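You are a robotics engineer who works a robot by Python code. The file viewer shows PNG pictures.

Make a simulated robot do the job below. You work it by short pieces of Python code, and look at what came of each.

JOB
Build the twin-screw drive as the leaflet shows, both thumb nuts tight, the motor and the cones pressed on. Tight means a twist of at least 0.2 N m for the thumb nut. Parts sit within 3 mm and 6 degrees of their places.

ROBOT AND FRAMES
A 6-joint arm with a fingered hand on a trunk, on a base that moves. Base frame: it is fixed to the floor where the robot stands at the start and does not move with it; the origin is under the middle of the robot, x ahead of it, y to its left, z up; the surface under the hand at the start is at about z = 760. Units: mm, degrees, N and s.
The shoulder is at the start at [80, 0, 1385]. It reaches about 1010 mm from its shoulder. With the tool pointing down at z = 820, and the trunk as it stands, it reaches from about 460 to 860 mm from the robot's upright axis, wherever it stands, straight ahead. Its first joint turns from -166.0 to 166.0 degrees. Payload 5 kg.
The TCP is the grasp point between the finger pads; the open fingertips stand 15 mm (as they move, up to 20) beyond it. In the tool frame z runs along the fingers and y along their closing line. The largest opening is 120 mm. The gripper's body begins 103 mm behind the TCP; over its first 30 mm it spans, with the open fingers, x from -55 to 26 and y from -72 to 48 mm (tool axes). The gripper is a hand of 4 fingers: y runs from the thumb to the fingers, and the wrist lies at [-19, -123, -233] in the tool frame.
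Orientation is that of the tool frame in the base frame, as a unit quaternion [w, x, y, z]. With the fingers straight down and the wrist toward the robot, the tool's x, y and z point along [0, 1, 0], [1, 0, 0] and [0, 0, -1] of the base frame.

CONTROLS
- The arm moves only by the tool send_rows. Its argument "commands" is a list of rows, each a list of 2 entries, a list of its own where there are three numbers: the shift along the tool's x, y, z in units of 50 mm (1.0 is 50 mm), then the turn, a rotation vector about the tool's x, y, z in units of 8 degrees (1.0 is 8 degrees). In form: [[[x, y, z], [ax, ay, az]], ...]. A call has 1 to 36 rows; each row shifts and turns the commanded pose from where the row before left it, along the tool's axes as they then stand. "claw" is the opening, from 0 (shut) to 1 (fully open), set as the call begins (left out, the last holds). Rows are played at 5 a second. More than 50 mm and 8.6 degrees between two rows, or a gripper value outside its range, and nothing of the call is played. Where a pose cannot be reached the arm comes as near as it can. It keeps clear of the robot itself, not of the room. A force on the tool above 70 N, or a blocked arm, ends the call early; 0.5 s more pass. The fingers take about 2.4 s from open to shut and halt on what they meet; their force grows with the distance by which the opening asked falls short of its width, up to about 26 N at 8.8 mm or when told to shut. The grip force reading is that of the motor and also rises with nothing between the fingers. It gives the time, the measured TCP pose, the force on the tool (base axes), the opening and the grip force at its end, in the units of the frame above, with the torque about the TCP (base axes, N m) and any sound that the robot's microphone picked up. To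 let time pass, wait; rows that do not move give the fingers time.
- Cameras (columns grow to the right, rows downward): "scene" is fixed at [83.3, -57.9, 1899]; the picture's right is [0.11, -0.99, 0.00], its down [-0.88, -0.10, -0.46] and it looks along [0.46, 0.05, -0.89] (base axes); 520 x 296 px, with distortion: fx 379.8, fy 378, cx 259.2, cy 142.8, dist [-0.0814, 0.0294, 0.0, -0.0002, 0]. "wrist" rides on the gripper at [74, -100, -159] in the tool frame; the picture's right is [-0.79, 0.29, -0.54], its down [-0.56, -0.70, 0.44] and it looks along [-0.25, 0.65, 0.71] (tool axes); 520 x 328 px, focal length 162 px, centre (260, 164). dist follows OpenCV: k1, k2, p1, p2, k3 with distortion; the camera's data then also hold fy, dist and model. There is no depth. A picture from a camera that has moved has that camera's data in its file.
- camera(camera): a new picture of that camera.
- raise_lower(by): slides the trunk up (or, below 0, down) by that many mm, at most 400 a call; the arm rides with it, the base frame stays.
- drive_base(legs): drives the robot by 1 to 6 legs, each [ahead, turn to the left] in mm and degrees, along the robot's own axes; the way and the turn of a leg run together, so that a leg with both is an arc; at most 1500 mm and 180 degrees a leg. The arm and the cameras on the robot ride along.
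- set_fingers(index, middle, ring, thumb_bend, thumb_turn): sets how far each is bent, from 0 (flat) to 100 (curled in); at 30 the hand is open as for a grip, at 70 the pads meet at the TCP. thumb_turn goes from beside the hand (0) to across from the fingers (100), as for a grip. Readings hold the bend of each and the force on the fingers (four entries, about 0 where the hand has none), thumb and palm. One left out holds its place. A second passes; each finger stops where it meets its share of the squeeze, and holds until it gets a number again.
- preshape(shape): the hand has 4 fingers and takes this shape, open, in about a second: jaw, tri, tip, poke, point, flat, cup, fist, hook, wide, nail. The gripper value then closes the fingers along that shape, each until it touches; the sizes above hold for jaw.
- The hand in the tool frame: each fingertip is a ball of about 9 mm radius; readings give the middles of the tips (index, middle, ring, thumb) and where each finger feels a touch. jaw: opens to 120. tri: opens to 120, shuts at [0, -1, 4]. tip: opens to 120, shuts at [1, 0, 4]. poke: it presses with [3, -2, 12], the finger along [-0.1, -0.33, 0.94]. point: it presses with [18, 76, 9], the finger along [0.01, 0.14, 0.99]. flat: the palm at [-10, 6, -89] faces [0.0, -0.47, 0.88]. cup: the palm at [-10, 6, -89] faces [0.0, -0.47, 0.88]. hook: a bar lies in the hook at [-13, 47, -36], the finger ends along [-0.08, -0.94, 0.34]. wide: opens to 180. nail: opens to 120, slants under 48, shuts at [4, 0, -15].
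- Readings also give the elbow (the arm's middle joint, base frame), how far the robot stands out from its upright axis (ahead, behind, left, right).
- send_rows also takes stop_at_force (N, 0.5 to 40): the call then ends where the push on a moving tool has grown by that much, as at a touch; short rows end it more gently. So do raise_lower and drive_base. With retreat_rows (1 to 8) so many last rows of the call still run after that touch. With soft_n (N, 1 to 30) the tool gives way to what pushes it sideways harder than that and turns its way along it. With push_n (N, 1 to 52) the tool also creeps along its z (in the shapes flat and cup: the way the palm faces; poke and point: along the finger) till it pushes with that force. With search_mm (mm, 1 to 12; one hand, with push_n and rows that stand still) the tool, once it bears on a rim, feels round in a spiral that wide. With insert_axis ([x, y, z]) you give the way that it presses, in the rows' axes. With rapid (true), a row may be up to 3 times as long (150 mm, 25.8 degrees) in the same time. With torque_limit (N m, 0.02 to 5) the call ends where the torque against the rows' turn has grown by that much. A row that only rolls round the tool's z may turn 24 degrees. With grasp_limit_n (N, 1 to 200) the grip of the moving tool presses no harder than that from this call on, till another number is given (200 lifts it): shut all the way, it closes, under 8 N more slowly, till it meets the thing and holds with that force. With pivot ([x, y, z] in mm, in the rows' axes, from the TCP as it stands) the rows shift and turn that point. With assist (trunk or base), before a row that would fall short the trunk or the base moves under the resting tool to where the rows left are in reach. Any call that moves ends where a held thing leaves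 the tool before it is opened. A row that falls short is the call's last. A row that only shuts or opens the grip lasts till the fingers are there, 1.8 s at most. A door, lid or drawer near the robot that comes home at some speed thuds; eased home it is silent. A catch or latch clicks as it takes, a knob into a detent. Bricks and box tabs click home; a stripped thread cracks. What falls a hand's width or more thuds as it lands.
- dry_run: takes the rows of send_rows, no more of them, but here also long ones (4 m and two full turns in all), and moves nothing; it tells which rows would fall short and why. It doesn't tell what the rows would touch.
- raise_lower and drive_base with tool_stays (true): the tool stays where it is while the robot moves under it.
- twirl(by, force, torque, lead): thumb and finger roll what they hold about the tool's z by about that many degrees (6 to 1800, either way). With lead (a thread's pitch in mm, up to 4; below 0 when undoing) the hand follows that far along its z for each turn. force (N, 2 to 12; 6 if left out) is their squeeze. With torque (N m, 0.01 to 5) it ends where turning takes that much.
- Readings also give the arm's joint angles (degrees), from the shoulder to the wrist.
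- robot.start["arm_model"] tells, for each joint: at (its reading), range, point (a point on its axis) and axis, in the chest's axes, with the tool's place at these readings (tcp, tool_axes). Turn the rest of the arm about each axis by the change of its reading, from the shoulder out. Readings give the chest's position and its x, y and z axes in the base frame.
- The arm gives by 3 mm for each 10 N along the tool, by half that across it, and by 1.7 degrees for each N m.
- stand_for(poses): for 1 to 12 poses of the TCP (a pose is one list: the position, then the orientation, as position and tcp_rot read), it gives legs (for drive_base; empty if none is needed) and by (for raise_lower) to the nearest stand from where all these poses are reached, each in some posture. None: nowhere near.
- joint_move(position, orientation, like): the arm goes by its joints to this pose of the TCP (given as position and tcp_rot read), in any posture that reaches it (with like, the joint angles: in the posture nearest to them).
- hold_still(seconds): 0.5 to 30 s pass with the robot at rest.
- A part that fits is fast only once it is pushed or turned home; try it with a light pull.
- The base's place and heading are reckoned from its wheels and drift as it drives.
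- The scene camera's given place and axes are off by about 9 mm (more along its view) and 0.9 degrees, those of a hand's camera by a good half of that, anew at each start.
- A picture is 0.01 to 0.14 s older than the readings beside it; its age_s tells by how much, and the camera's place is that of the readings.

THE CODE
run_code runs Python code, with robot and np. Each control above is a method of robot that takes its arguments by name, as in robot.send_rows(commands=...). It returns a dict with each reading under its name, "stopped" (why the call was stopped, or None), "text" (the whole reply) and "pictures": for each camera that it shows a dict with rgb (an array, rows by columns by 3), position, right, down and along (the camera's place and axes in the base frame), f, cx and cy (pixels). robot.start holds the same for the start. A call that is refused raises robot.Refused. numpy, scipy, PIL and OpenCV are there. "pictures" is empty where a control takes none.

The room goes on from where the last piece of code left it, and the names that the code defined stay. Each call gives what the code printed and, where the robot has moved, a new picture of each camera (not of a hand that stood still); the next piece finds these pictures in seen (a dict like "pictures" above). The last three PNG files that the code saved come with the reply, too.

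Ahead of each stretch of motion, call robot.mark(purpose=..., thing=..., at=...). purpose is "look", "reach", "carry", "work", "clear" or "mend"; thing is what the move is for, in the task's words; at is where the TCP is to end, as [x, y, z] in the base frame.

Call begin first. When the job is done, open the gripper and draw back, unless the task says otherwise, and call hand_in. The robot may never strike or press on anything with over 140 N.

Request:
begin()

```text
The code runs in /workdir/runs/start0.
time: 0.0
position: [519.3, -136.0, 1049.1]
tcp_rot: [0.001, 0.707, 0.707, 0.002]
ft_force: [0.6, 0.5, 0.1]
moment: [-0.01, 0.01, -0.01]
grip_width: 119.7
finger_force: 0.1
shape: jaw
bend: [30.0, 30.0, 30.0, 30.0, 97.0]
finger forces: [0.0, 0.0, 0.0, 0.0, 0.1, 0.0]
fingertips: [[7.8, 67.5, 3.4], [-12.9, 68.5, 4.9], [-35.8, 69.7, 0.1], [-0.1, -68.9, 2.5]]
joint angles: [26.3, 16.2, 0.0, 134.2, 17.1, -115.2, -14.0]
elbow: [211.6, -66.7, 1007.3]
trunk travel left (down, up): [-664.0, 176.0]
robot x, y, heading: [-0.8, 0.2, -0.1]
stands out: [612.0, 296.0, 338.0, 338.0]
chest position: [0.4, -0.2, 1384.3]
chest axes: [[1.0, 0.0, -0.0001], [0.0, 1.0, 0.0], [0.0001, 0.0, 1.0]]
at 0 s; pictures: scene, wrist
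```

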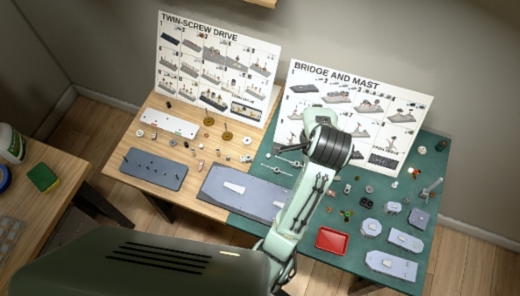

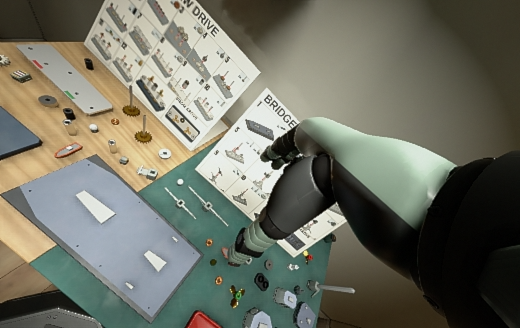

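```python
from PIL import Image
import cv2, json
print(robot.start.keys())
for k,v in robot.start.items():
    if k not in ('pictures',): print(k, v)
for k,v in robot.start['pictures'].items():
    print(k,{a:(b if a!='rgb' else b.shape) for a,b in v.items()})
def up(rgb,box=None,s=4,name='a.png'):
    im=Image.fromarray(np.asarray(rgb).astype(np.uint8))
    if box: im=im.crop(box)
    im=im.resize((int(im.width*s),int(im.height*s)),Image.LANCZOS); im.save(name)
P=robot.start['pictures']
up(P['scene']['rgb'],(90,0,310,240),5,'a.png')
up(P['wrist']['rgb'],(0,0,270,270),4.5,'b.png')
up(P['scene']['rgb'],(145,0,295,135),8,'c.png')
```

```text
dict_keys(['stopped', 'text', 'time', 'position', 'tcp_rot', 'ft_force', 'moment', 'grip_width', 'finger_force', 'shape', 'bend', 'finger forces', 'fingertips', 'joint angles', 'elbow', 'trunk travel left (down, up)', 'robot x, y, heading', 'stands out', 'chest position', 'chest axes', 'pictures', 'arm_model'])
stopped None
text time: 0.0
position: [519.3, -136.0, 1049.1]
tcp_rot: [0.001, 0.707, 0.707, 0.002]
ft_force: [0.6, 0.5, 0.1]
moment: [-0.01, 0.01, -0.01]
grip_width: 119.7
finger_force: 0.1
shape: jaw
bend: [30.0, 30.0, 30.0, 30.0, 97.0]
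finger forces: [0.0, 0.0, 0.0, 0.0, 0.1, 0.0]
fingertips: [[7.8, 67.5, 3.4], [-12.9, 68.5, 4.9], [-35.8, 69.7, 0.1], [-0.1, -68.9, 2.5]]
joint angles: [26.3, 16.2, 0.0, 134.2, 17.1, -115.2, -14.0]
elbow: [211.6, -66.7, 1007.3]
trunk travel left (down, up): [-664.0, 176.0]
robot x, y, heading: [-0.8, 0.2, -0.1]
stands out: [612.0, 296.0, 338.0, 338.0]
chest position: [0.4, -0.2, 1384.3]
chest axes: [[1.0, 0.0, -0.0001], [0.0, 1.0, 0.0], [0.0001, 0.0, 1.0]]
time 0.0
position [519.3, -136.0, 1049.1]
tcp_rot [0.001, 0.707, 0.707, 0.002]
ft_force [0.6, 0.5, 0.1]
moment [-0.01, 0.01, -0.01]
grip_width 119.7
finger_force 0.1
shape jaw
bend [30.0, 30.0, 30.0, 30.0, 97.0]
finger forces [0.0, 0.0, 0.0, 0.0, 0.1, 0.0]
fingertips [[7.8, 67.5, 3.4], [-12.9, 68.5, 4.9], [-35.8, 69.7, 0.1], [-0.1, -68.9, 2.5]]
joint angles [26.3, 16.2, 0.0, 134.2, 17.1, -115.2, -14.0]
elbow [211.6, -66.7, 1007.3]
trunk travel left (down, up) [-664.0, 176.0]
robot x, y, heading [-0.8, 0.2, -0.1]
stands out [612.0, 296.0, 338.0, 338.0]
chest position [0.4, -0.2, 1384.3]
chest axes [[1.0, 0.0, -0.0001], [0.0, 1.0, 0.0], [0.0001, 0.0, 1.0]]
arm_model {'at': [26.25, 16.24, 0.0, 134.22, 17.15, -115.17, -13.97], 'range': [[-164.0, 164.0], [-66.0, 124.0], [0.0, 0.0], [2.0, 147.0], [-164.0, 164.0], [-115.0, 115.0], [-172.0, 172.0]], 'point': [[79.9, 0.1, 105.1], [79.9, 0.1, 0.1], [110.5, -15.0, -117.2], [215.4, -66.7, -380.0], [293.6, -105.4, -304.4], [395.8, -155.7, -103.3], [438.2, -155.8, -159.1]], 'axis': [[0.0001, 0.0, -1.0], [-0.4423, -0.8969, 0.0], [0.0, 0.0, 0.0], [-0.4423, -0.8969, 0.0], [0.4422, -0.2181, 0.87], [-0.1926, -0.9704, -0.1453], [0.6048, -0.0008, -0.7964]], 'slides': [False, False, False, False, False, False, False], 'tcp': [519.7, -136.5, -335.9], 'tool_axes': [[0.0005, 1.0, -0.0007], [1.0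, -0.0005, 0.0038], [0.0038, -0.0007, -1.0]]}
scene {'position': array([  83.3,  -57.9, 1899. ]), 'right': array([ 0.1078, -0.9942,  0.    ]), 'down': array([-0.8826, -0.0957, -0.4604]), 'along': array([ 0.4577,  0.0496, -0.8877]), 'f': 379.8, 'cx': 259.2, 'cy': 142.8, 'fy': 378.0, 'dist': array([-0.0814,  0.0294,  0.    , -0.0002,  0.    ]), 'model': 'radial', 'age_s': 0.091, 'rgb': (296, 520, 3)}
wrist {'position': array([ 417.8,  -61.6, 1205. ]), 'right': array([ 0.2851, -0.7901,  0.5425]), 'down': array([-0.699 , -0.5587, -0.4464]), 'along': array([ 0.6558, -0.2519, -0.7116]), 'f': 161.6, 'cx': 260.0, 'cy': 164.0, 'age_s': 0.081, 'rgb': (328, 520, 3)}
at 0 s; pictures: a.png, b.png, c.png
```

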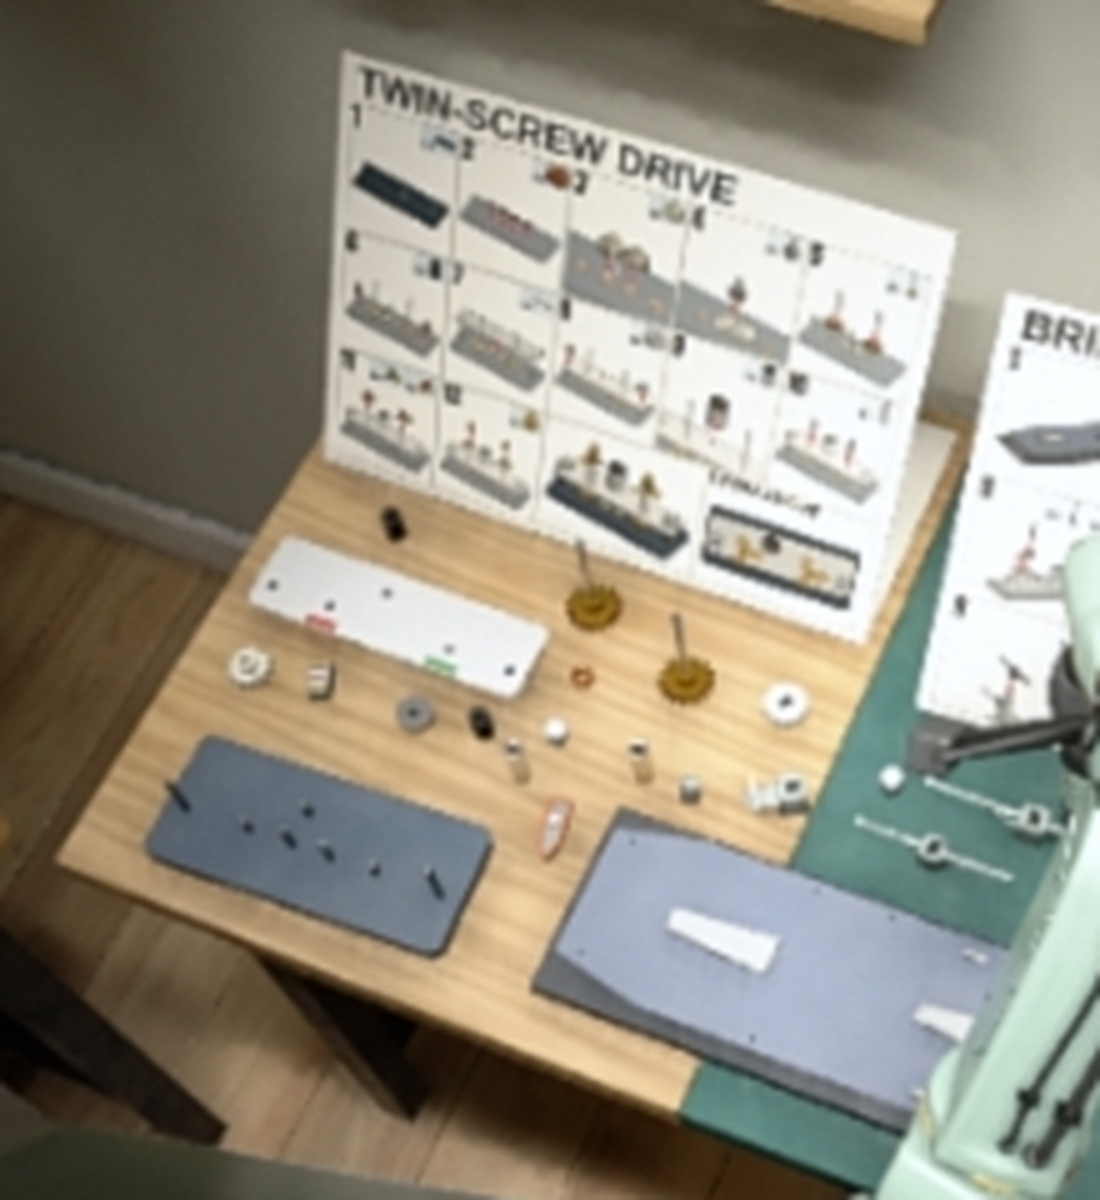

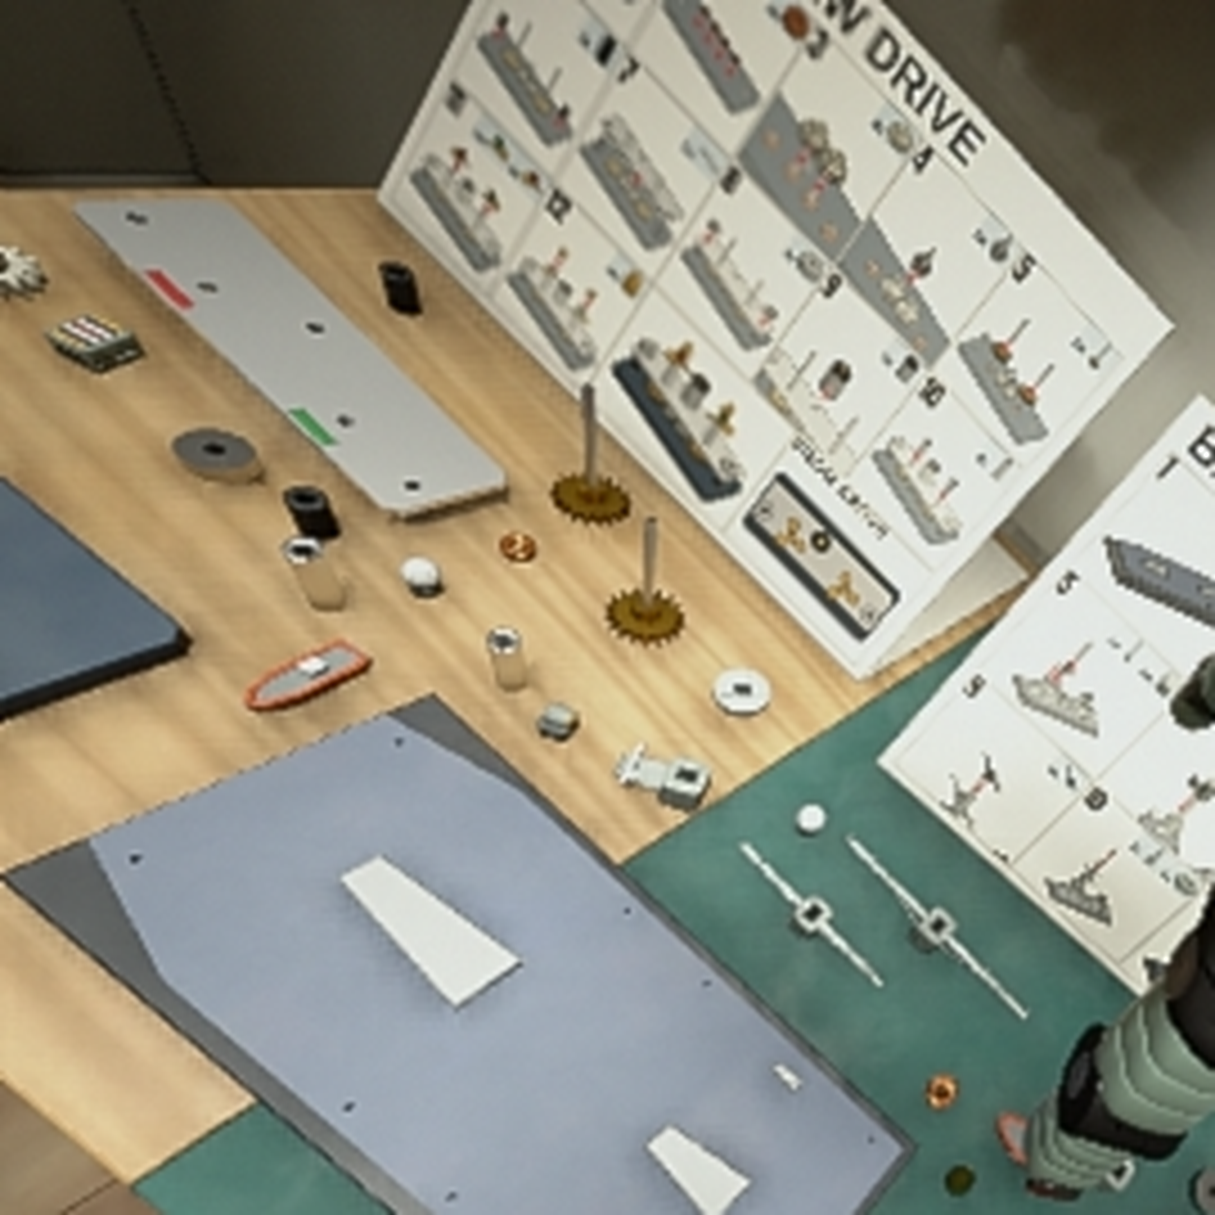

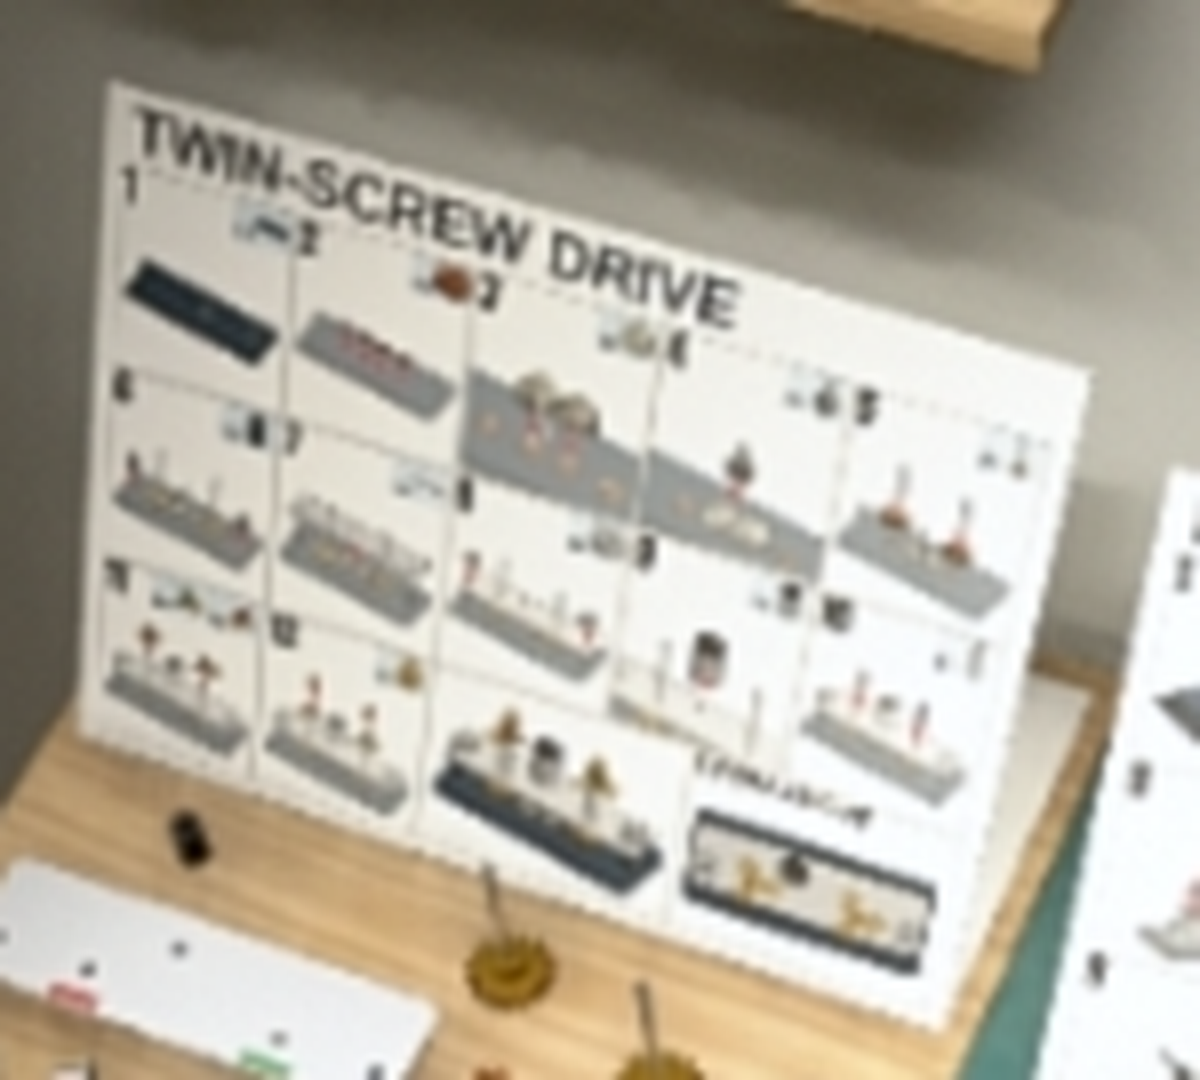

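```python
up(P['scene']['rgb'],(260,50,470,296),5,'a.png')
up(P['wrist']['rgb'],(150,160,380,328),5.5,'b.png')
up(P['scene']['rgb'],None,2.5,'c.png')
```

```text
at 0 s; pictures: a.png, b.png, c.png
```

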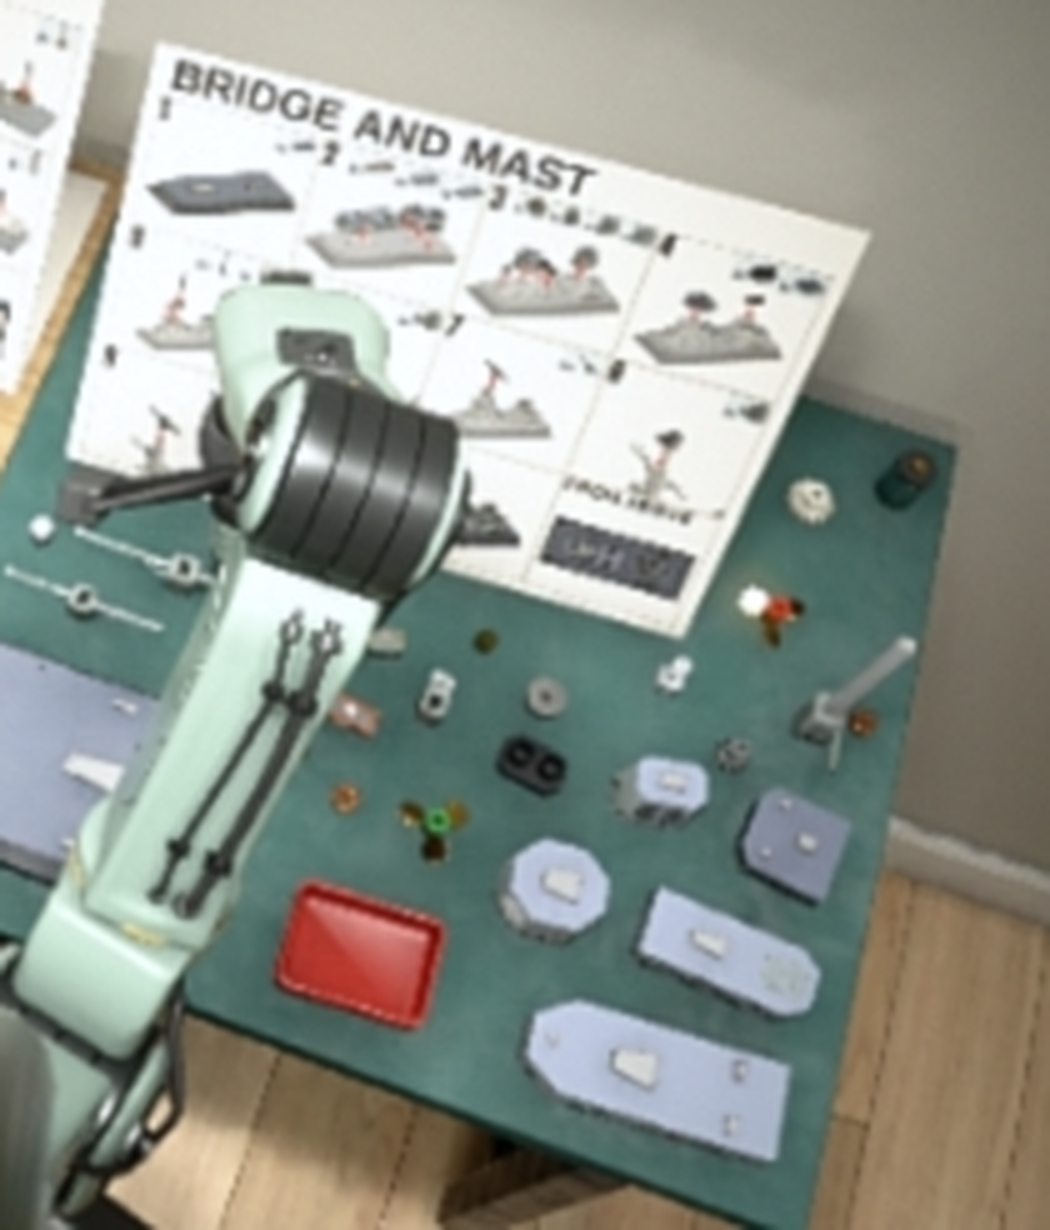

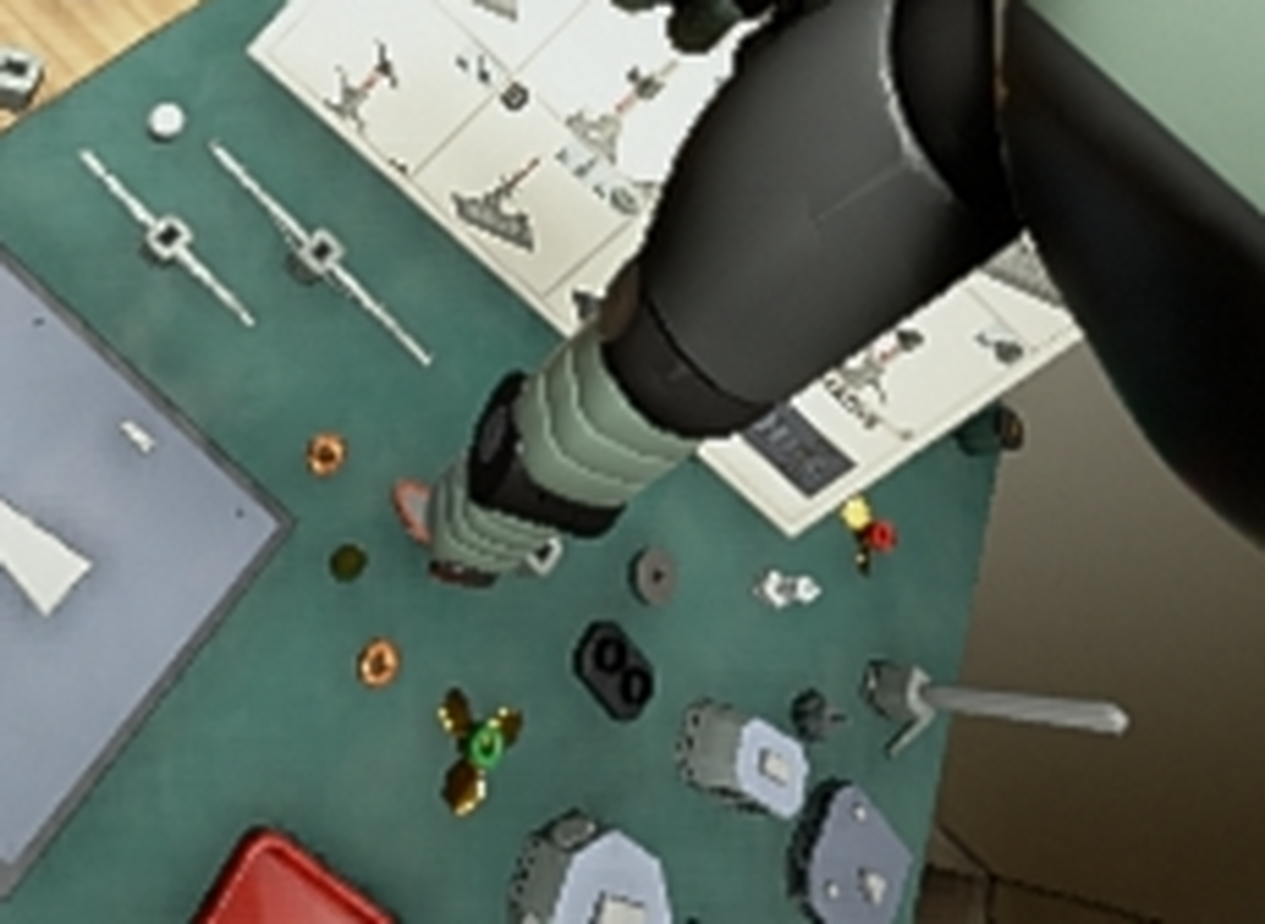

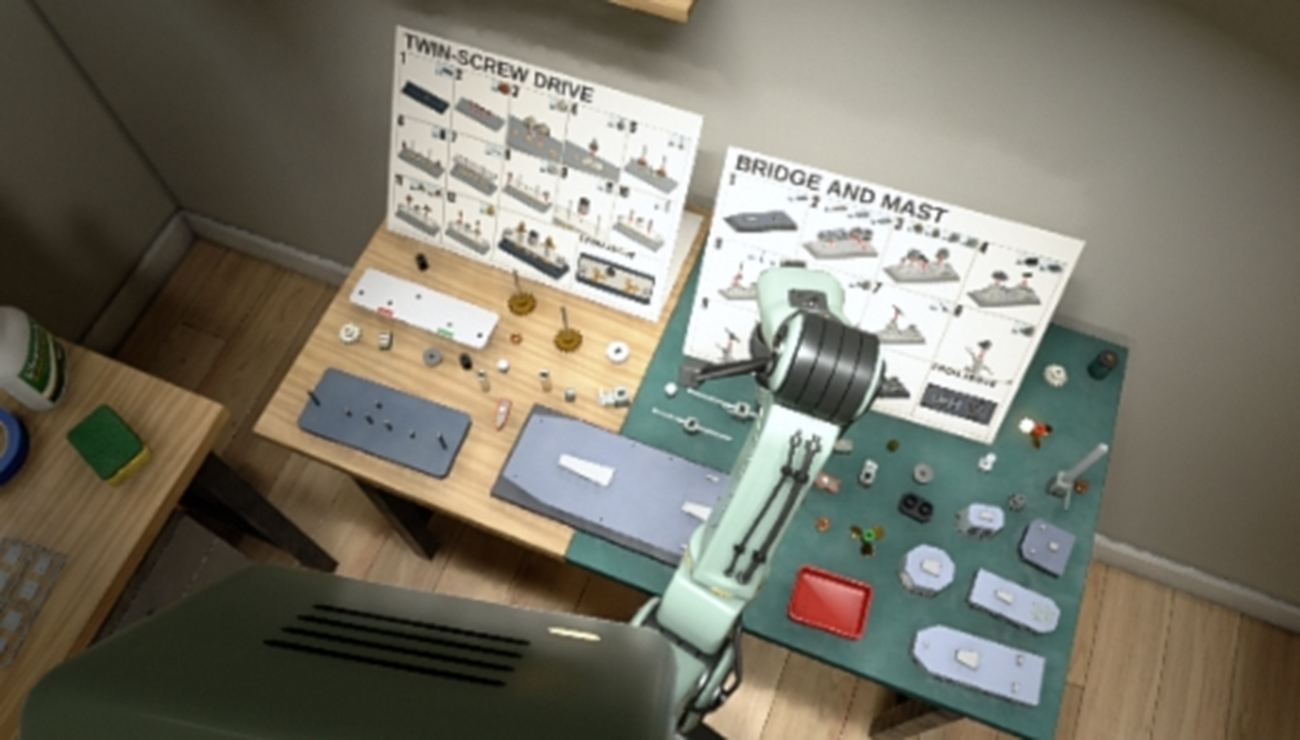

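```python
from scipy.spatial.transform import Rotation as Rot
from PIL import ImageDraw
import pickle
def camR(c): return np.array([c['right'],c['down'],c['along']]).T
def proj(c,X):
    X=np.asarray(X,float); sh=X.shape
    p=(X.reshape(-1,3)-c['position'])@camR(c)
    x=p[:,0]/p[:,2]; y=p[:,1]/p[:,2]
    if 'dist' in c:
        k1,k2,p1,p2,k3=c['dist']; r2=x*x+y*y; d=1+k1*r2+k2*r2**2+k3*r2**3
        x,y=x*d+2*p1*x*y+p2*(r2+2*x*x), y*d+p1*(r2+2*y*y)+2*p2*x*y
    u=np.stack([c['f']*x+c['cx'],c.get('fy',c['f'])*y+c['cy']],-1)
    u[p[:,2]<=0]=-1e4
    return u.reshape(sh[:-1]+(2,))
def ray(c,uv):
    x=(uv[0]-c['cx'])/c['f']; y=(uv[1]-c['cy'])/c.get('fy',c['f'])
    if 'dist' in c:
        x,y=cv2.undistortPoints(np.array([[[x,y]]],float),np.eye(3),np.array(c['dist']))[0,0]
    d=camR(c)@np.array([x,y,1.]); return d/np.linalg.norm(d)
def bp(c,uv,z=760):
    d=ray(c,uv); return c['position']+d*(z-c['position'][2])/d[2]
def ortho(c,x0,x1,y0,y1,z=760,s=1.0,name=None,grid=50):
    # picture: up = +x, left = +y
    xs=x1-(np.arange(int((x1-x0)*s))+.5)/s; ys=y1-(np.arange(int((y1-y0)*s))+.5)/s
    X,Y=np.meshgrid(xs,ys,indexing='ij')
    u=proj(c,np.stack([X,Y,np.full_like(X,z)],-1)).astype(np.float32)-0.5
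    im=cv2.remap(np.asarray(c['rgb']).astype(np.uint8),u[...,0],u[...,1],cv2.INTER_CUBIC)
    I=Image.fromarray(im); d=ImageDraw.Draw(I,'RGBA')
    if grid:
        for x in np.arange(np.ceil(x0/grid)*grid,x1,grid):
            d.line([(0,(x1-x)*s),(I.width,(x1-x)*s)],fill=(0,255,255,70)); d.text((2,(x1-x)*s),'%d'%x,fill=(255,0,255,255))
        for y in np.arange(np.ceil(y0/grid)*grid,y1,grid):
            d.line([((y1-y)*s,0),((y1-y)*s,I.height)],fill=(0,255,255,70)); d.text(((y1-y)*s+2,2),'%d'%y,fill=(255,0,255,255))
    if name: I.save(name)
    return I
ortho(P['scene'],250,1000,-650,650,s=1.3,name='a.png')
ortho(P['wrist'],250,1000,-650,650,s=1.3,name='b.png')
```

```text
at 0 s; pictures: a.png, b.png
```

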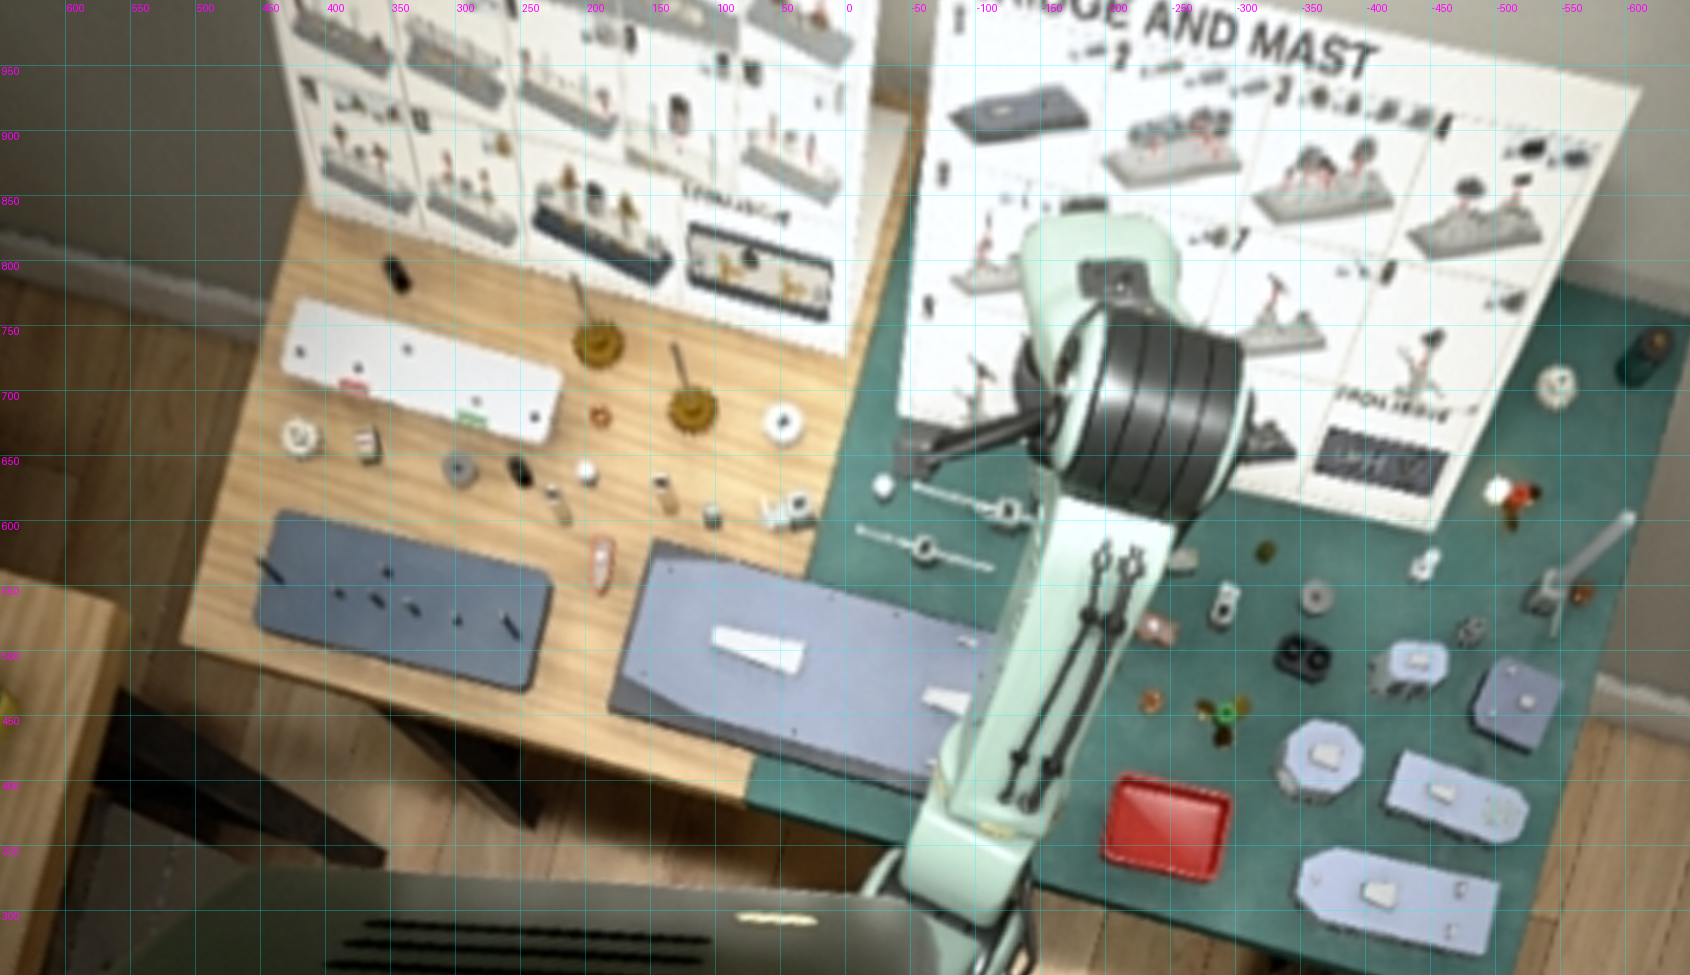

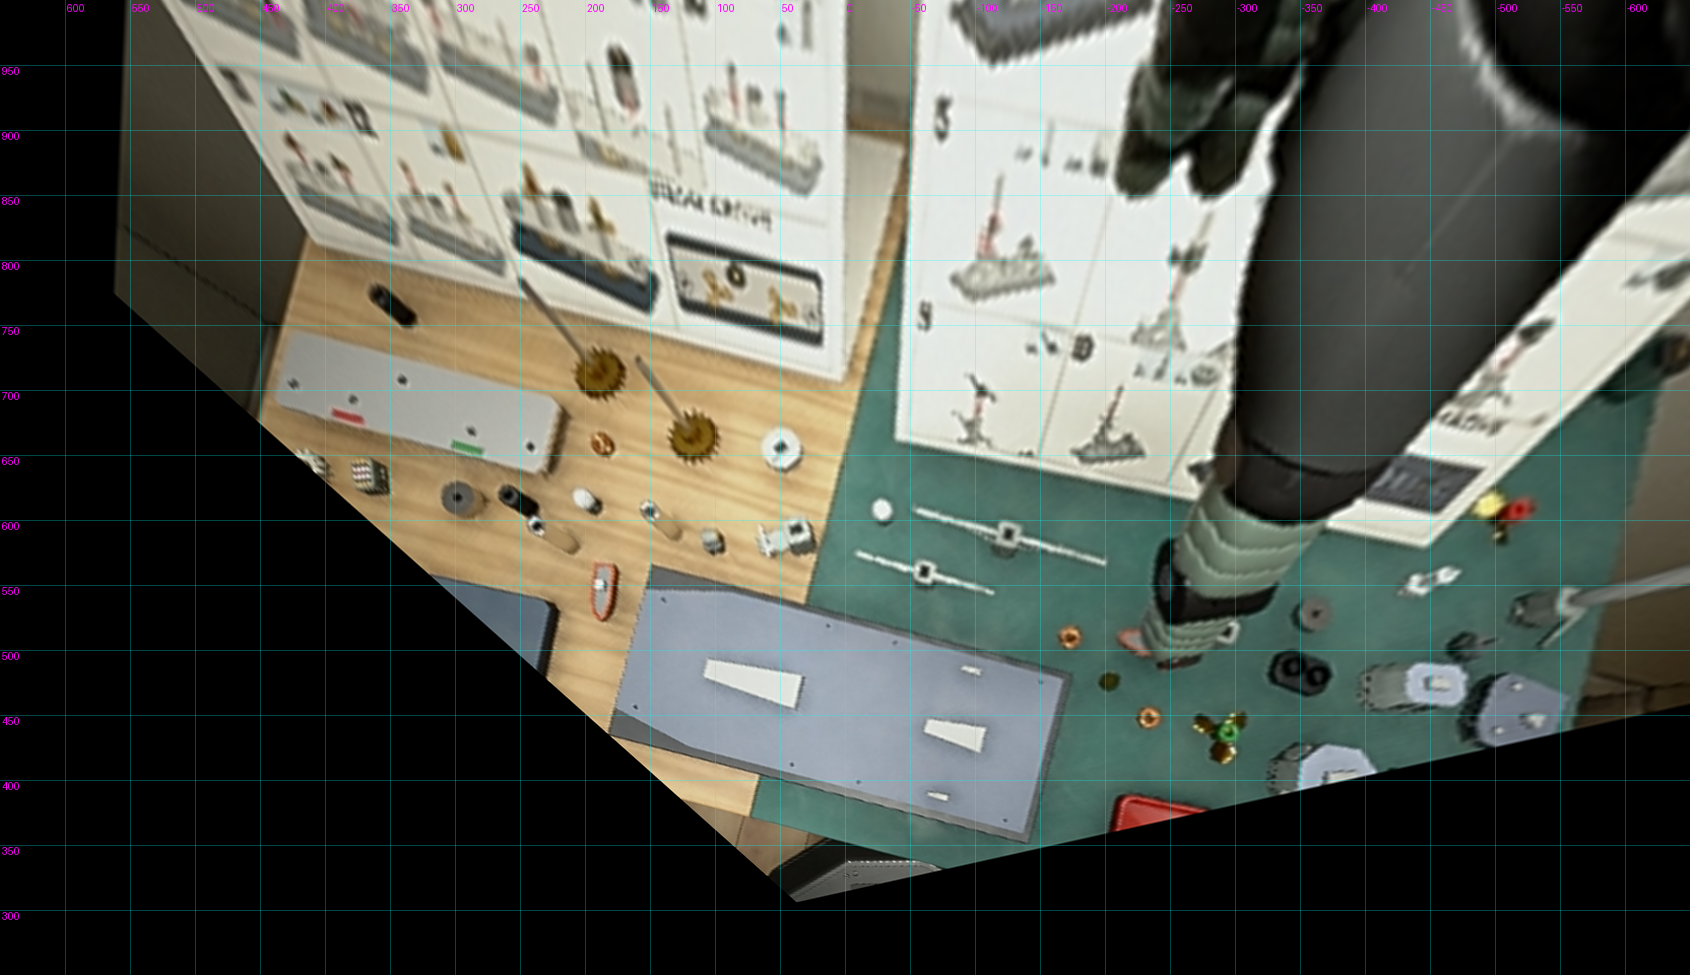

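```python
import os
print(os.cpu_count())
def tri(obs):
    A=np.zeros((3,3)); b=np.zeros(3)
    for c,uv in obs:
        d=ray(c,uv); M=np.eye(3)-np.outer(d,d); A+=M; b+=M@c['position']
    X=np.linalg.solve(A,b)
    return X,[np.round(proj(c,X)-uv,2) for c,uv in obs]
S0,W0=P['scene'],P['wrist']
print('TR',tri([(S0,(281.3,46.4)),(W0,(260.5,72.5))]))
print('BR',tri([(S0,(262.8,128.5)),(W0,(191,151))]))
print('BL',tri([(S0,(154.8,92)),(W0,(84.3,43.5))]))
print('R leaflet BL',tri([(S0,(273,141.5)),(W0,(195,169.5))]))
for n,uv in dict(TL=(159,10.3),TR=(281.3,46.4)).items():
    for z in (1000,1020,1040,1060): print(n,z,bp(S0,uv,z).round())
print([m for m in dir(robot) if not m.startswith('_')])
AM=robot.start['arm_model']
def q2R(q): return Rot.from_quat([q[1],q[2],q[3],q[0]]).as_matrix()
def R2q(R):
    q=Rot.from_matrix(R).as_quat(); return [float(q[3]),float(q[0]),float(q[1]),float(q[2])]
def fk(q,chest):
    T=np.eye(4); pts=[]
    for i in range(7):
        ax=np.array(AM['axis'][i]); p=np.array(AM['point'][i])
        pts.append(T[:3,:3]@p+T[:3,3]+chest)
        if np.linalg.norm(ax)<.5: continue
        R=Rot.from_rotvec(ax/np.linalg.norm(ax)*np.radians(q[i]-AM['at'][i])).as_matrix()
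        M=np.eye(4); M[:3,:3]=R; M[:3,3]=p-R@p; T=T@M
    return T[:3,:3]@np.array(AM['tcp'])+T[:3,3]+chest, T[:3,:3]@np.array(AM['tool_axes']).T, np.array(pts)
print(fk(AM['at'],np.array(robot.start['chest position'])))
r=robot.dry_run(commands=[[[6,2,0],[0,0,0]]]); print(r)
```

```text
2
TR (array([ 888.72015391,  -36.57576784, 1000.68247333]), [array([-0.87, -0.01]), array([0.82, 0.6 ])])
BR (array([758.9922648 ,   7.64572925, 691.69435508]), [array([-1.49,  1.52]), array([ 2.3 , -0.58])])
BL (array([826.97659078, 409.04719915, 761.15779096]), [array([-1.02,  2.4 ]), array([ 3.56, -1.26])])
R leaflet BL (array([779.18736391, -33.21315348, 558.15765544]), [array([-1.11,  1.49]), array([ 1.71, -0.75])])
TL 1000 [1006.  377. 1000.]
TL 1020 [ 985.  367. 1020.]
TL 1040 [ 965.  357. 1040.]
TL 1060 [ 944.  348. 1060.]
TR 1000 [ 890.  -39. 1000.]
TR 1020 [ 872.  -40. 1020.]
TR 1040 [ 854.  -40. 1040.]
TR 1060 [ 836.  -41. 1060.]
['Refused', 'start']
(array([ 520.1, -136.7, 1048.4]), array([[ 5.0e-04,  1.0e+00,  3.8e-03],
       [ 1.0e+00, -5.0e-04, -7.0e-04],
       [-7.0e-04,  3.8e-03, -1.0e+00]]), array([[ 8.0300e+01, -1.0000e-01,  1.4894e+03],
       [ 8.0300e+01, -1.0000e-01,  1.3844e+03],
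       [ 1.1090e+02, -1.5200e+01,  1.2671e+03],
       [ 2.1580e+02, -6.6900e+01,  1.0043e+03],
       [ 2.9400e+02, -1.0560e+02,  1.0799e+03],
       [ 3.9620e+02, -1.5590e+02,  1.2810e+03],
       [ 4.3860e+02, -1.5600e+02,  1.2252e+03]]))
{'stopped': None, 'text': 'every row is in reach\nfingertips at the last pose, as now bent (base frame): [[688.0, 171.0, 1045.0], [689.0, 149.0, 1044.0], [689.0, 127.0, 1049.0], [551.0, 163.0, 1047.0]]', 'every row is in reach': '', 'fingertips at the last pose, as now bent (base frame)': [[688.0, 171.0, 1045.0], [689.0, 149.0, 1044.0], [689.0, 127.0, 1049.0], [551.0, 163.0, 1047.0]], 'pictures': {}}
at 0 s; pictures: scene, wrist
```

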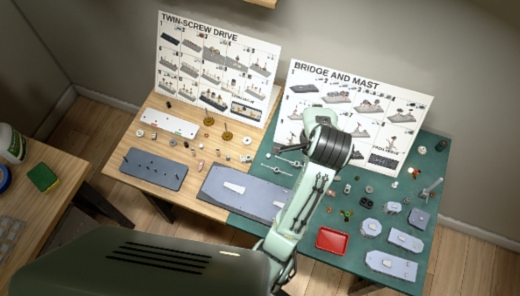

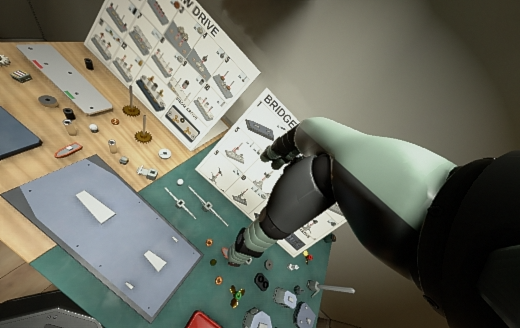

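```python
from scipy.optimize import least_squares, minimize
from matplotlib.path import Path
```

```text
Traceback (most recent call last):
  File "code5", line 3, in <module>
    from matplotlib.path import Path
ModuleNotFoundError: No module named 'matplotlib'
at 0 s; pictures: none, as the robot has not moved
```

```python
from scipy.optimize import least_squares, minimize
JI=[0,1,3,4,5,6]
LO=np.array([AM['range'][i][0] for i in JI]); HI=np.array([AM['range'][i][1] for i in JI])
def full(q6): 
    q=np.zeros(7); q[JI]=q6; return q
def ik(p,R,chest,q0):
    q0=np.clip(np.array(q0)[JI],LO+.01,HI-.01)
    def f(q6):
        pp,RR,_=fk(full(q6),chest)
        return np.r_[pp-p,200*Rot.from_matrix(RR@R.T).as_rotvec()]
    s=least_squares(f,q0,bounds=(LO,HI),max_nfev=60)
    return full(s.x),np.linalg.norm(s.fun)
R0=q2R(robot.start['tcp_rot']); p0=np.array(robot.start['position'])
CT=R0.T@(W0['position']-p0); CR=R0.T@camR(W0)
print(CT,CR)
def wcam(p,R): 
    M=R@CR
    return dict(position=p+R@CT,right=M[:,0],down=M[:,1],along=M[:,2],f=161.6,cx=260.,cy=164.)
RD=np.array([[0,1,0],[1,0,0],[0,0,-1.]]).T
def Ryaw(a): return Rot.from_euler('z',a,degrees=True).as_matrix()@RD
hm=np.zeros((328,520),np.uint8)
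cv2.fillPoly(hm,[np.array([(225,270),(232,230),(255,205),(262,175),(255,158),(272,132),(305,112),(380,130),(450,160),(520,150),(520,328),(470,328),(415,280),(360,245),(335,208),(300,225),(265,250),(250,270)])],1)
free=cv2.distanceTransform(np.pad(1-hm,1),cv2.DIST_L2,3)[1:-1,1:-1]-cv2.distanceTransform(hm,cv2.DIST_L2,3)
from scipy.ndimage import map_coordinates
LO_=np.array([822,409,760.]); Lu=np.array([-.259,-.966,0]); Lv=np.array([.965*.47,-.259*.47,.883]); Ln=np.cross(Lu,Lv); print(Ln)
handpts=np.array([[x,y,z] for x in(-50,20) for y in(-80,80) for z in(-100,14)]+[[x,y,-155] for x in (-60,29) for y in (-80,50)]+[[95,-100,-159],[74,-80,-140],[74,-120,-180],[30,-123,-233],[-19,-70,-240]],float)
def quality(p,R,U,V):
    c=wcam(p,R); X=np.array([LO_+u*Lu+v*Lv for u in U for v in V])
    a=proj(c,X); J=np.stack([proj(c,X+Lu)-a,proj(c,X+Lv)-a],-1)
    sv=np.linalg.svd(J,compute_uv=False)[:,1]
    ac=np.clip(a,[0,0],[519,327]); fr=map_coordinates(free,[ac[:,1],ac[:,0]],order=1)-np.linalg.norm(a-ac,axis=1)
    H=handpts@R.T+p
    return sv,fr,((H-LO_)@Ln).min(),H[:,2].min()
chest=np.array(robot.start['chest position'])
def mk(x): return x[:3]*100, Rot.from_rotvec(x[3:6]).as_matrix()@RD
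def cost(x,U,V):
    p,R=mk(x); sv,fr,cl,zm=quality(p,R,U,V)
    return -np.mean(np.log(sv+1e-3))+1e-3*np.sum(np.minimum(fr-4,0)**2)+.01*min(cl-40,0)**2+.01*min(zm-860,0)**2+.12*np.sum(x[3:6]**2)
for U in ([10,90,170],[170,290,410],[10,110,210],[10,210,410]):
    V=[20,140,260]; best=None
    for yaw in(0,-.6,-1.1):
        c0=LO_+np.mean(U)*Lu+140*Lv+100*Ln-100*np.array([0,1,0])
        s=minimize(cost,np.r_[c0/100,0,-.3,yaw],args=(U,V),method='Nelder-Mead',options=dict(maxfev=2500))
        if best is None or s.fun<best.fun: best=s
    p,R=mk(best.x); sv,fr,cl,zm=quality(p,R,U,V)
    q,e=ik(p,R,chest,AM['at'])
    print(U,p.round(),np.degrees(best.x[3:]).round(),sv.round(2),fr.min().round(),cl.round(),zm.round(),q.round(),e.round(1))
```

```text
[  74.62073826 -100.83778522 -156.2238986 ] [[-0.78933274 -0.55932874 -0.25290822]
 [ 0.28740177 -0.70088622  0.65277535]
 [-0.54240235  0.44263926  0.71401932]]
[-0.852978    0.228697    0.46965737]
[10, 90, 170] [745. 210. 915.] [  0. -28. -53.] [0.99 1.23 1.34 0.7  0.87 0.9  0.51 0.65 0.64] 3.0 40.0 860.0 [-35.  34.   0.  63. -61. -84.  93.] 0.0
[170, 290, 410] [684.  -4. 928.] [  0. -23. -27.] [0.82 0.85 0.84 0.65 0.68 0.67 0.51 0.55 0.53] 3.0 40.0 880.0 [ -8.   7.   0. 109. -30. -63.  38.] 0.0
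[10, 110, 210] [744. 205. 921.] [ -0. -25. -52.] [0.94 1.18 1.33 0.63 0.79 0.84 0.44 0.54 0.55] 3.0 40.0 870.0 [-34.  33.   0.  67. -58. -85.  87.] 0.0
[10, 210, 410] [702. -33. 997.] [  1. -20.  -1.] [0.56 0.55 0.55 0.54 0.54 0.54 0.53 0.53 0.52] 3.0 40.0 956.0 [  7.  14.   0. 113.   5. -71.  -4.] 0.0
at 0 s; pictures: none, as the robot has not moved
```

```python
def cost(x,U,V):
    p,R=mk(x); sv,fr,cl,zm=quality(p,R,U,V)
    return np.log(np.mean((sv+1e-3)**-3.))/3+1e-3*np.sum(np.minimum(fr-4,0)**2)+.01*min(cl-35,0)**2+.01*min(zm-860,0)**2+.03*np.sum(x[3:6]**2)
sols={}
for U,V in (([250,330,410],[110,190,265]),([90,170,250],[110,190,265]),([10,90,170],[110,190,265]),([170,250,330],[110,190,265])):
    best=None
    for yaw,rx in((0,0),(-.6,.4),(-1.1,0),(-1.1,.5),(-.6,-.4)):
        c0=LO_+np.mean(U)*Lu+np.mean(V)*Lv+100*Ln-100*np.array([0,1,0])
        s=minimize(cost,np.r_[c0/100,rx,-.3,yaw],args=(U,V),method='Nelder-Mead',options=dict(maxfev=2000))
        if best is None or s.fun<best.fun: best=s
    p,R=mk(best.x); sv,fr,cl,zm=quality(p,R,U,V)
    q,e=ik(p,R,chest,AM['at']); sols[U[0]]=(p,R)
    print(U,p.round(),np.degrees(best.x[3:]).round(),sv.round(2),fr.min().round(),cl.round(),zm.round(),q.round(),e.round(1))
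```

```text
[250, 330, 410] [686. -41. 919.] [  6. -30. -49.] [1.09 1.16 1.18 0.82 0.87 0.86 0.64 0.7  0.66] 4.0 35.0 860.0 [ -9.   7.   0. 104. -45. -65.  68.] 0.0
[90, 170, 250] [729. 124. 928.] [ -0. -24. -50.] [1.1  1.26 1.35 0.79 0.9  0.93 0.59 0.7  0.67] 3.0 35.0 879.0 [-27.  25.   0.  83. -54. -83.  76.] 0.0
[10, 90, 170] [733. 172. 920.] [  6. -23. -43.] [0.97 1.08 1.15 0.78 0.85 0.89 0.64 0.7  0.71] 4.0 35.0 870.0 [-28.  23.   0.  84. -49. -77.  75.] 0.0
[170, 250, 330] [742.  34. 960.] [ 11. -41. -51.] [1.19 1.2  1.15 0.86 0.89 0.86 0.64 0.69 0.67] 4.0 35.0 888.0 [-18.  14.   0.  94. -59. -65.  87.] 0.0
at 0 s; pictures: none, as the robot has not moved
```

```python
from scipy.interpolate import PchipInterpolator
LOG=[]; ST=dict(robot.start)
def upd(r,tag=''):
    global ST
    if 'position' in r:
        ST=r
        LOG.append((tag,r))
    return r
def pose(): return np.array(ST['position'],float), q2R(ST['tcp_rot'])
def brief(r=None):
    r=r or ST; p=np.array(r['position']); R=q2R(r['tcp_rot'])
    e=Rot.from_matrix(R@RD.T).as_euler('ZYX',degrees=True)
    print('t',r['time'],'p',p,'ypr',e.round(1),'F',r['ft_force'],'M',r['moment'],'w',r['grip_width'],'gf',r['finger_force'],'stop',r['stopped'])
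def rows_from(poses,start=None):
    p,R=start or pose(); rows=[]
    for p1,R1 in poses:
        rows.append([[float(v) for v in R.T@(p1-p)/50],[float(v) for v in np.degrees(Rot.from_matrix(R.T@R1).as_rotvec())/8]])
        p,R=p1,R1
    return rows
def plan(wps,step=42,rstep=7.5,start=None,rnd=25):
    p,R=start or pose()
    ps=np.array([p]+[np.array(w[0],float) for w in wps]); Rs=[R]+[w[1] for w in wps]
    # dense polyline, corners rounded
    D=[];Q=[]
    for i in range(len(ps)-1):
        rv=Rot.from_matrix(Rs[i].T@Rs[i+1]).as_rotvec()
        n=max(2,int(max(np.linalg.norm(ps[i+1]-ps[i]),np.degrees(np.linalg.norm(rv))*step/rstep)))
        for t in np.arange(n)/n:
            D.append(ps[i]+(ps[i+1]-ps[i])*t); Q.append(Rs[i]@Rot.from_rotvec(rv*t).as_matrix())
    D.append(ps[-1]); Q.append(Rs[-1]); D=np.array(D); N=len(D)
    Ds=np.array([D[i-min(rnd,i,N-1-i):i+min(rnd,i,N-1-i)+1].mean(0) for i in range(N)])
    # time law: ramp up, cruise, ramp down
    n=max(2,int(np.ceil(N/step+1.3)))
    while True:
        v=np.minimum(1,np.minimum((np.arange(n)+1)/2.,(n-np.arange(n))/2.6))
        s=np.cumsum(v)/v.sum()
        if (v/v.sum()).max()*N<=step*1.02: break
        n+=1
    out=[]
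    for t in s*(N-1):
        i=min(int(t),N-2); f=t-i
        out.append((Ds[i]*(1-f)+Ds[i+1]*f, Q[i]@Rot.from_rotvec(f*Rot.from_matrix(Q[i].T@Q[i+1]).as_rotvec()).as_matrix()))
    return out
def checkpath(poses,verbose=True):
    q=np.array(ST['joint angles']); ch=np.array(ST['chest position']); worst=0; ez=1e9
    hd=np.radians(ST['robot x, y, heading'][2]); Rz=np.array(ST['chest axes']).T
    for p,R in poses:
        q,e=ik(Rz.T@(p-ch),Rz.T@R,np.zeros(3),q); worst=max(worst,e)
        el=Rz@fk(q,np.zeros(3))[2][3]+ch; ez=min(ez,el[2])
    if verbose: print('ik worst',round(worst,1),'end q',q.round(),'elbow',el.round(),'min elbow z',round(ez))
    return worst
def go(wps,tag='',step=42,rstep=7.5,rnd=25,check=True,**kw):
    ps=plan(wps,step,rstep,rnd=rnd); rows=rows_from(ps)
    if check:
        d=robot.dry_run(commands=rows[:36])
        if 'every row is in reach' not in d['text']: 
            print(d['text']); raise RuntimeError('not in reach')
    while rows:
        r=upd(robot.send_rows(commands=rows[:36],**kw),tag); rows=rows[36:]
        if r['stopped']: break
    brief(r); return r
def leaf(c,u0=0,u1=420,v0=0,v1=297,s=3.5,name='a.png'):
    U,V=np.meshgrid(u0+np.arange(int((u1-u0)*s))/s,v1-np.arange(int((v1-v0)*s))/s)
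    u=proj(c,LO_+U[...,None]*Lu+V[...,None]*Lv).astype(np.float32)-.5
    im=cv2.remap(np.asarray(c['rgb']).astype(np.uint8),u[...,0],u[...,1],cv2.INTER_LANCZOS4); Image.fromarray(im).save(name)
RL=Rot.from_rotvec(np.radians([3,-27,-50])).as_matrix()@RD
pA=np.array([692,-25,922.])+100*Lv
pB=pA-190*Lu
for p in(pA,pB):
    print(p, quality(p,RL,[30,130,230,330,400],[140,230])[:])
ps=plan([(pA,RL)]); checkpath(ps)
print([round(quality(p,R,[0],[0])[2]) for p,R in ps])
# clearance from the other leaflet (about 60 mm nearer?) 
print(((bp(S0,(273,141.5))-[10,0,0]-LO_)@Ln), ((bp(S0,(396.5,177.5))-[10,0,0]-LO_)@Ln), (bp(S0,(262.8,128.5))-[10,0,0]-LO_)@Ln)
```

```text
[ 737.355  -37.173 1010.3  ] (array([ 8.11129029, 16.86375178,  1.84140166,  2.23775024,  1.03117806,
        1.20106081,  0.69590548,  0.81479762,  0.54520801,  0.64407196]), array([-3435.88732675, -6429.45614118,  -398.25739901,  -443.91786499,
         -17.32630701,   -18.63968017,    69.14958954,   110.45132446,
          38.18370056,    55.46523666]), np.float64(32.275088924029475), np.float64(955.9591213283267))
[ 786.565  146.367 1010.3  ] (array([1.07978877, 1.25956228, 0.72125027, 0.84284246, 0.50861257,
       0.59714122, 0.35980436, 0.39858005, 0.28607316, 0.3087508 ]), array([-39.63338392, -42.52376529,  66.90765381, 120.28514099,
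        25.44826889,  45.91910553, -15.9579277 ,  -2.61694384,
       -13.81311226, -26.82733917]), np.float64(32.27508892402945), np.float64(955.9591213283267))
ik worst 0.0 end q [ -9.  20.   0. 103. -43. -78.  56.] elbow [ 256.   28. 1016.] min elbow z 996
[174, 155, 137, 115, 93, 73, 53, 39, 32]
26.45498481660034 7.9651676426921885 -4.421065194040603
at 0 s; pictures: none, as the robot has not moved
```

```python
def clear2(p,R):
    H=handpts@R.T+p-LO_; u=H@Lu; n=H@Ln
    return n.min().round(), np.maximum(n-32,455-u).min().round(), u.max().round()
pA=np.array([692,-25,922.])+100*Lv-75*Lu+5*Ln
pB=pA-165*Lu
for p in(pA,pB):
    sv,fr,_,_=quality(p,RL,[15,90,170,250,330,405],[140,230]); print(p,sv.round(2),fr.round(),clear2(p,RL))
ps=plan([(pA+[-70,10,25],RL),(pA,RL)]); checkpath(ps)
print([clear2(p,R)[:2] for p,R in ps])
```

```text
[ 752.51511      36.420485   1012.64828685] [2.49 3.15 1.4  1.65 0.94 1.09 0.7  0.81 0.53 0.62 0.41 0.46] [-730. -845. -198. -215.   15.   16.   70.  116.   36.   54.   -4.   17.] (np.float64(37.0), np.float64(30.0), np.float64(465.0))
[ 795.25011     195.810485   1012.64828685] [0.91 1.05 0.69 0.8  0.52 0.61 0.4  0.45 0.3  0.33 0.24 0.26] [ 32.  34.  71. 111.  33.  52.  -6.  12. -18. -19.  -9. -39.] (np.float64(37.0), np.float64(155.0), np.float64(300.0))
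ik worst 0.0 end q [-17.  24.   0.  96. -48. -81.  63.] elbow [ 275.   59. 1030.] min elbow z 992
[(np.float64(179.0), np.float64(147.0)), (np.float64(171.0), np.float64(139.0)), (np.float64(164.0), np.float64(132.0)), (np.float64(152.0), np.float64(120.0)), (np.float64(141.0), np.float64(109.0)), (np.float64(131.0), np.float64(99.0)), (np.float64(121.0), np.float64(89.0)), (np.float64(112.0), np.float64(80.0)), (np.float64(83.0), np.float64(51.0)), (np.float64(53.0), np.float64(45.0)), (np.float64(37.0), np.float64(30.0))]
at 0 s; pictures: none, as the robot has not moved
```

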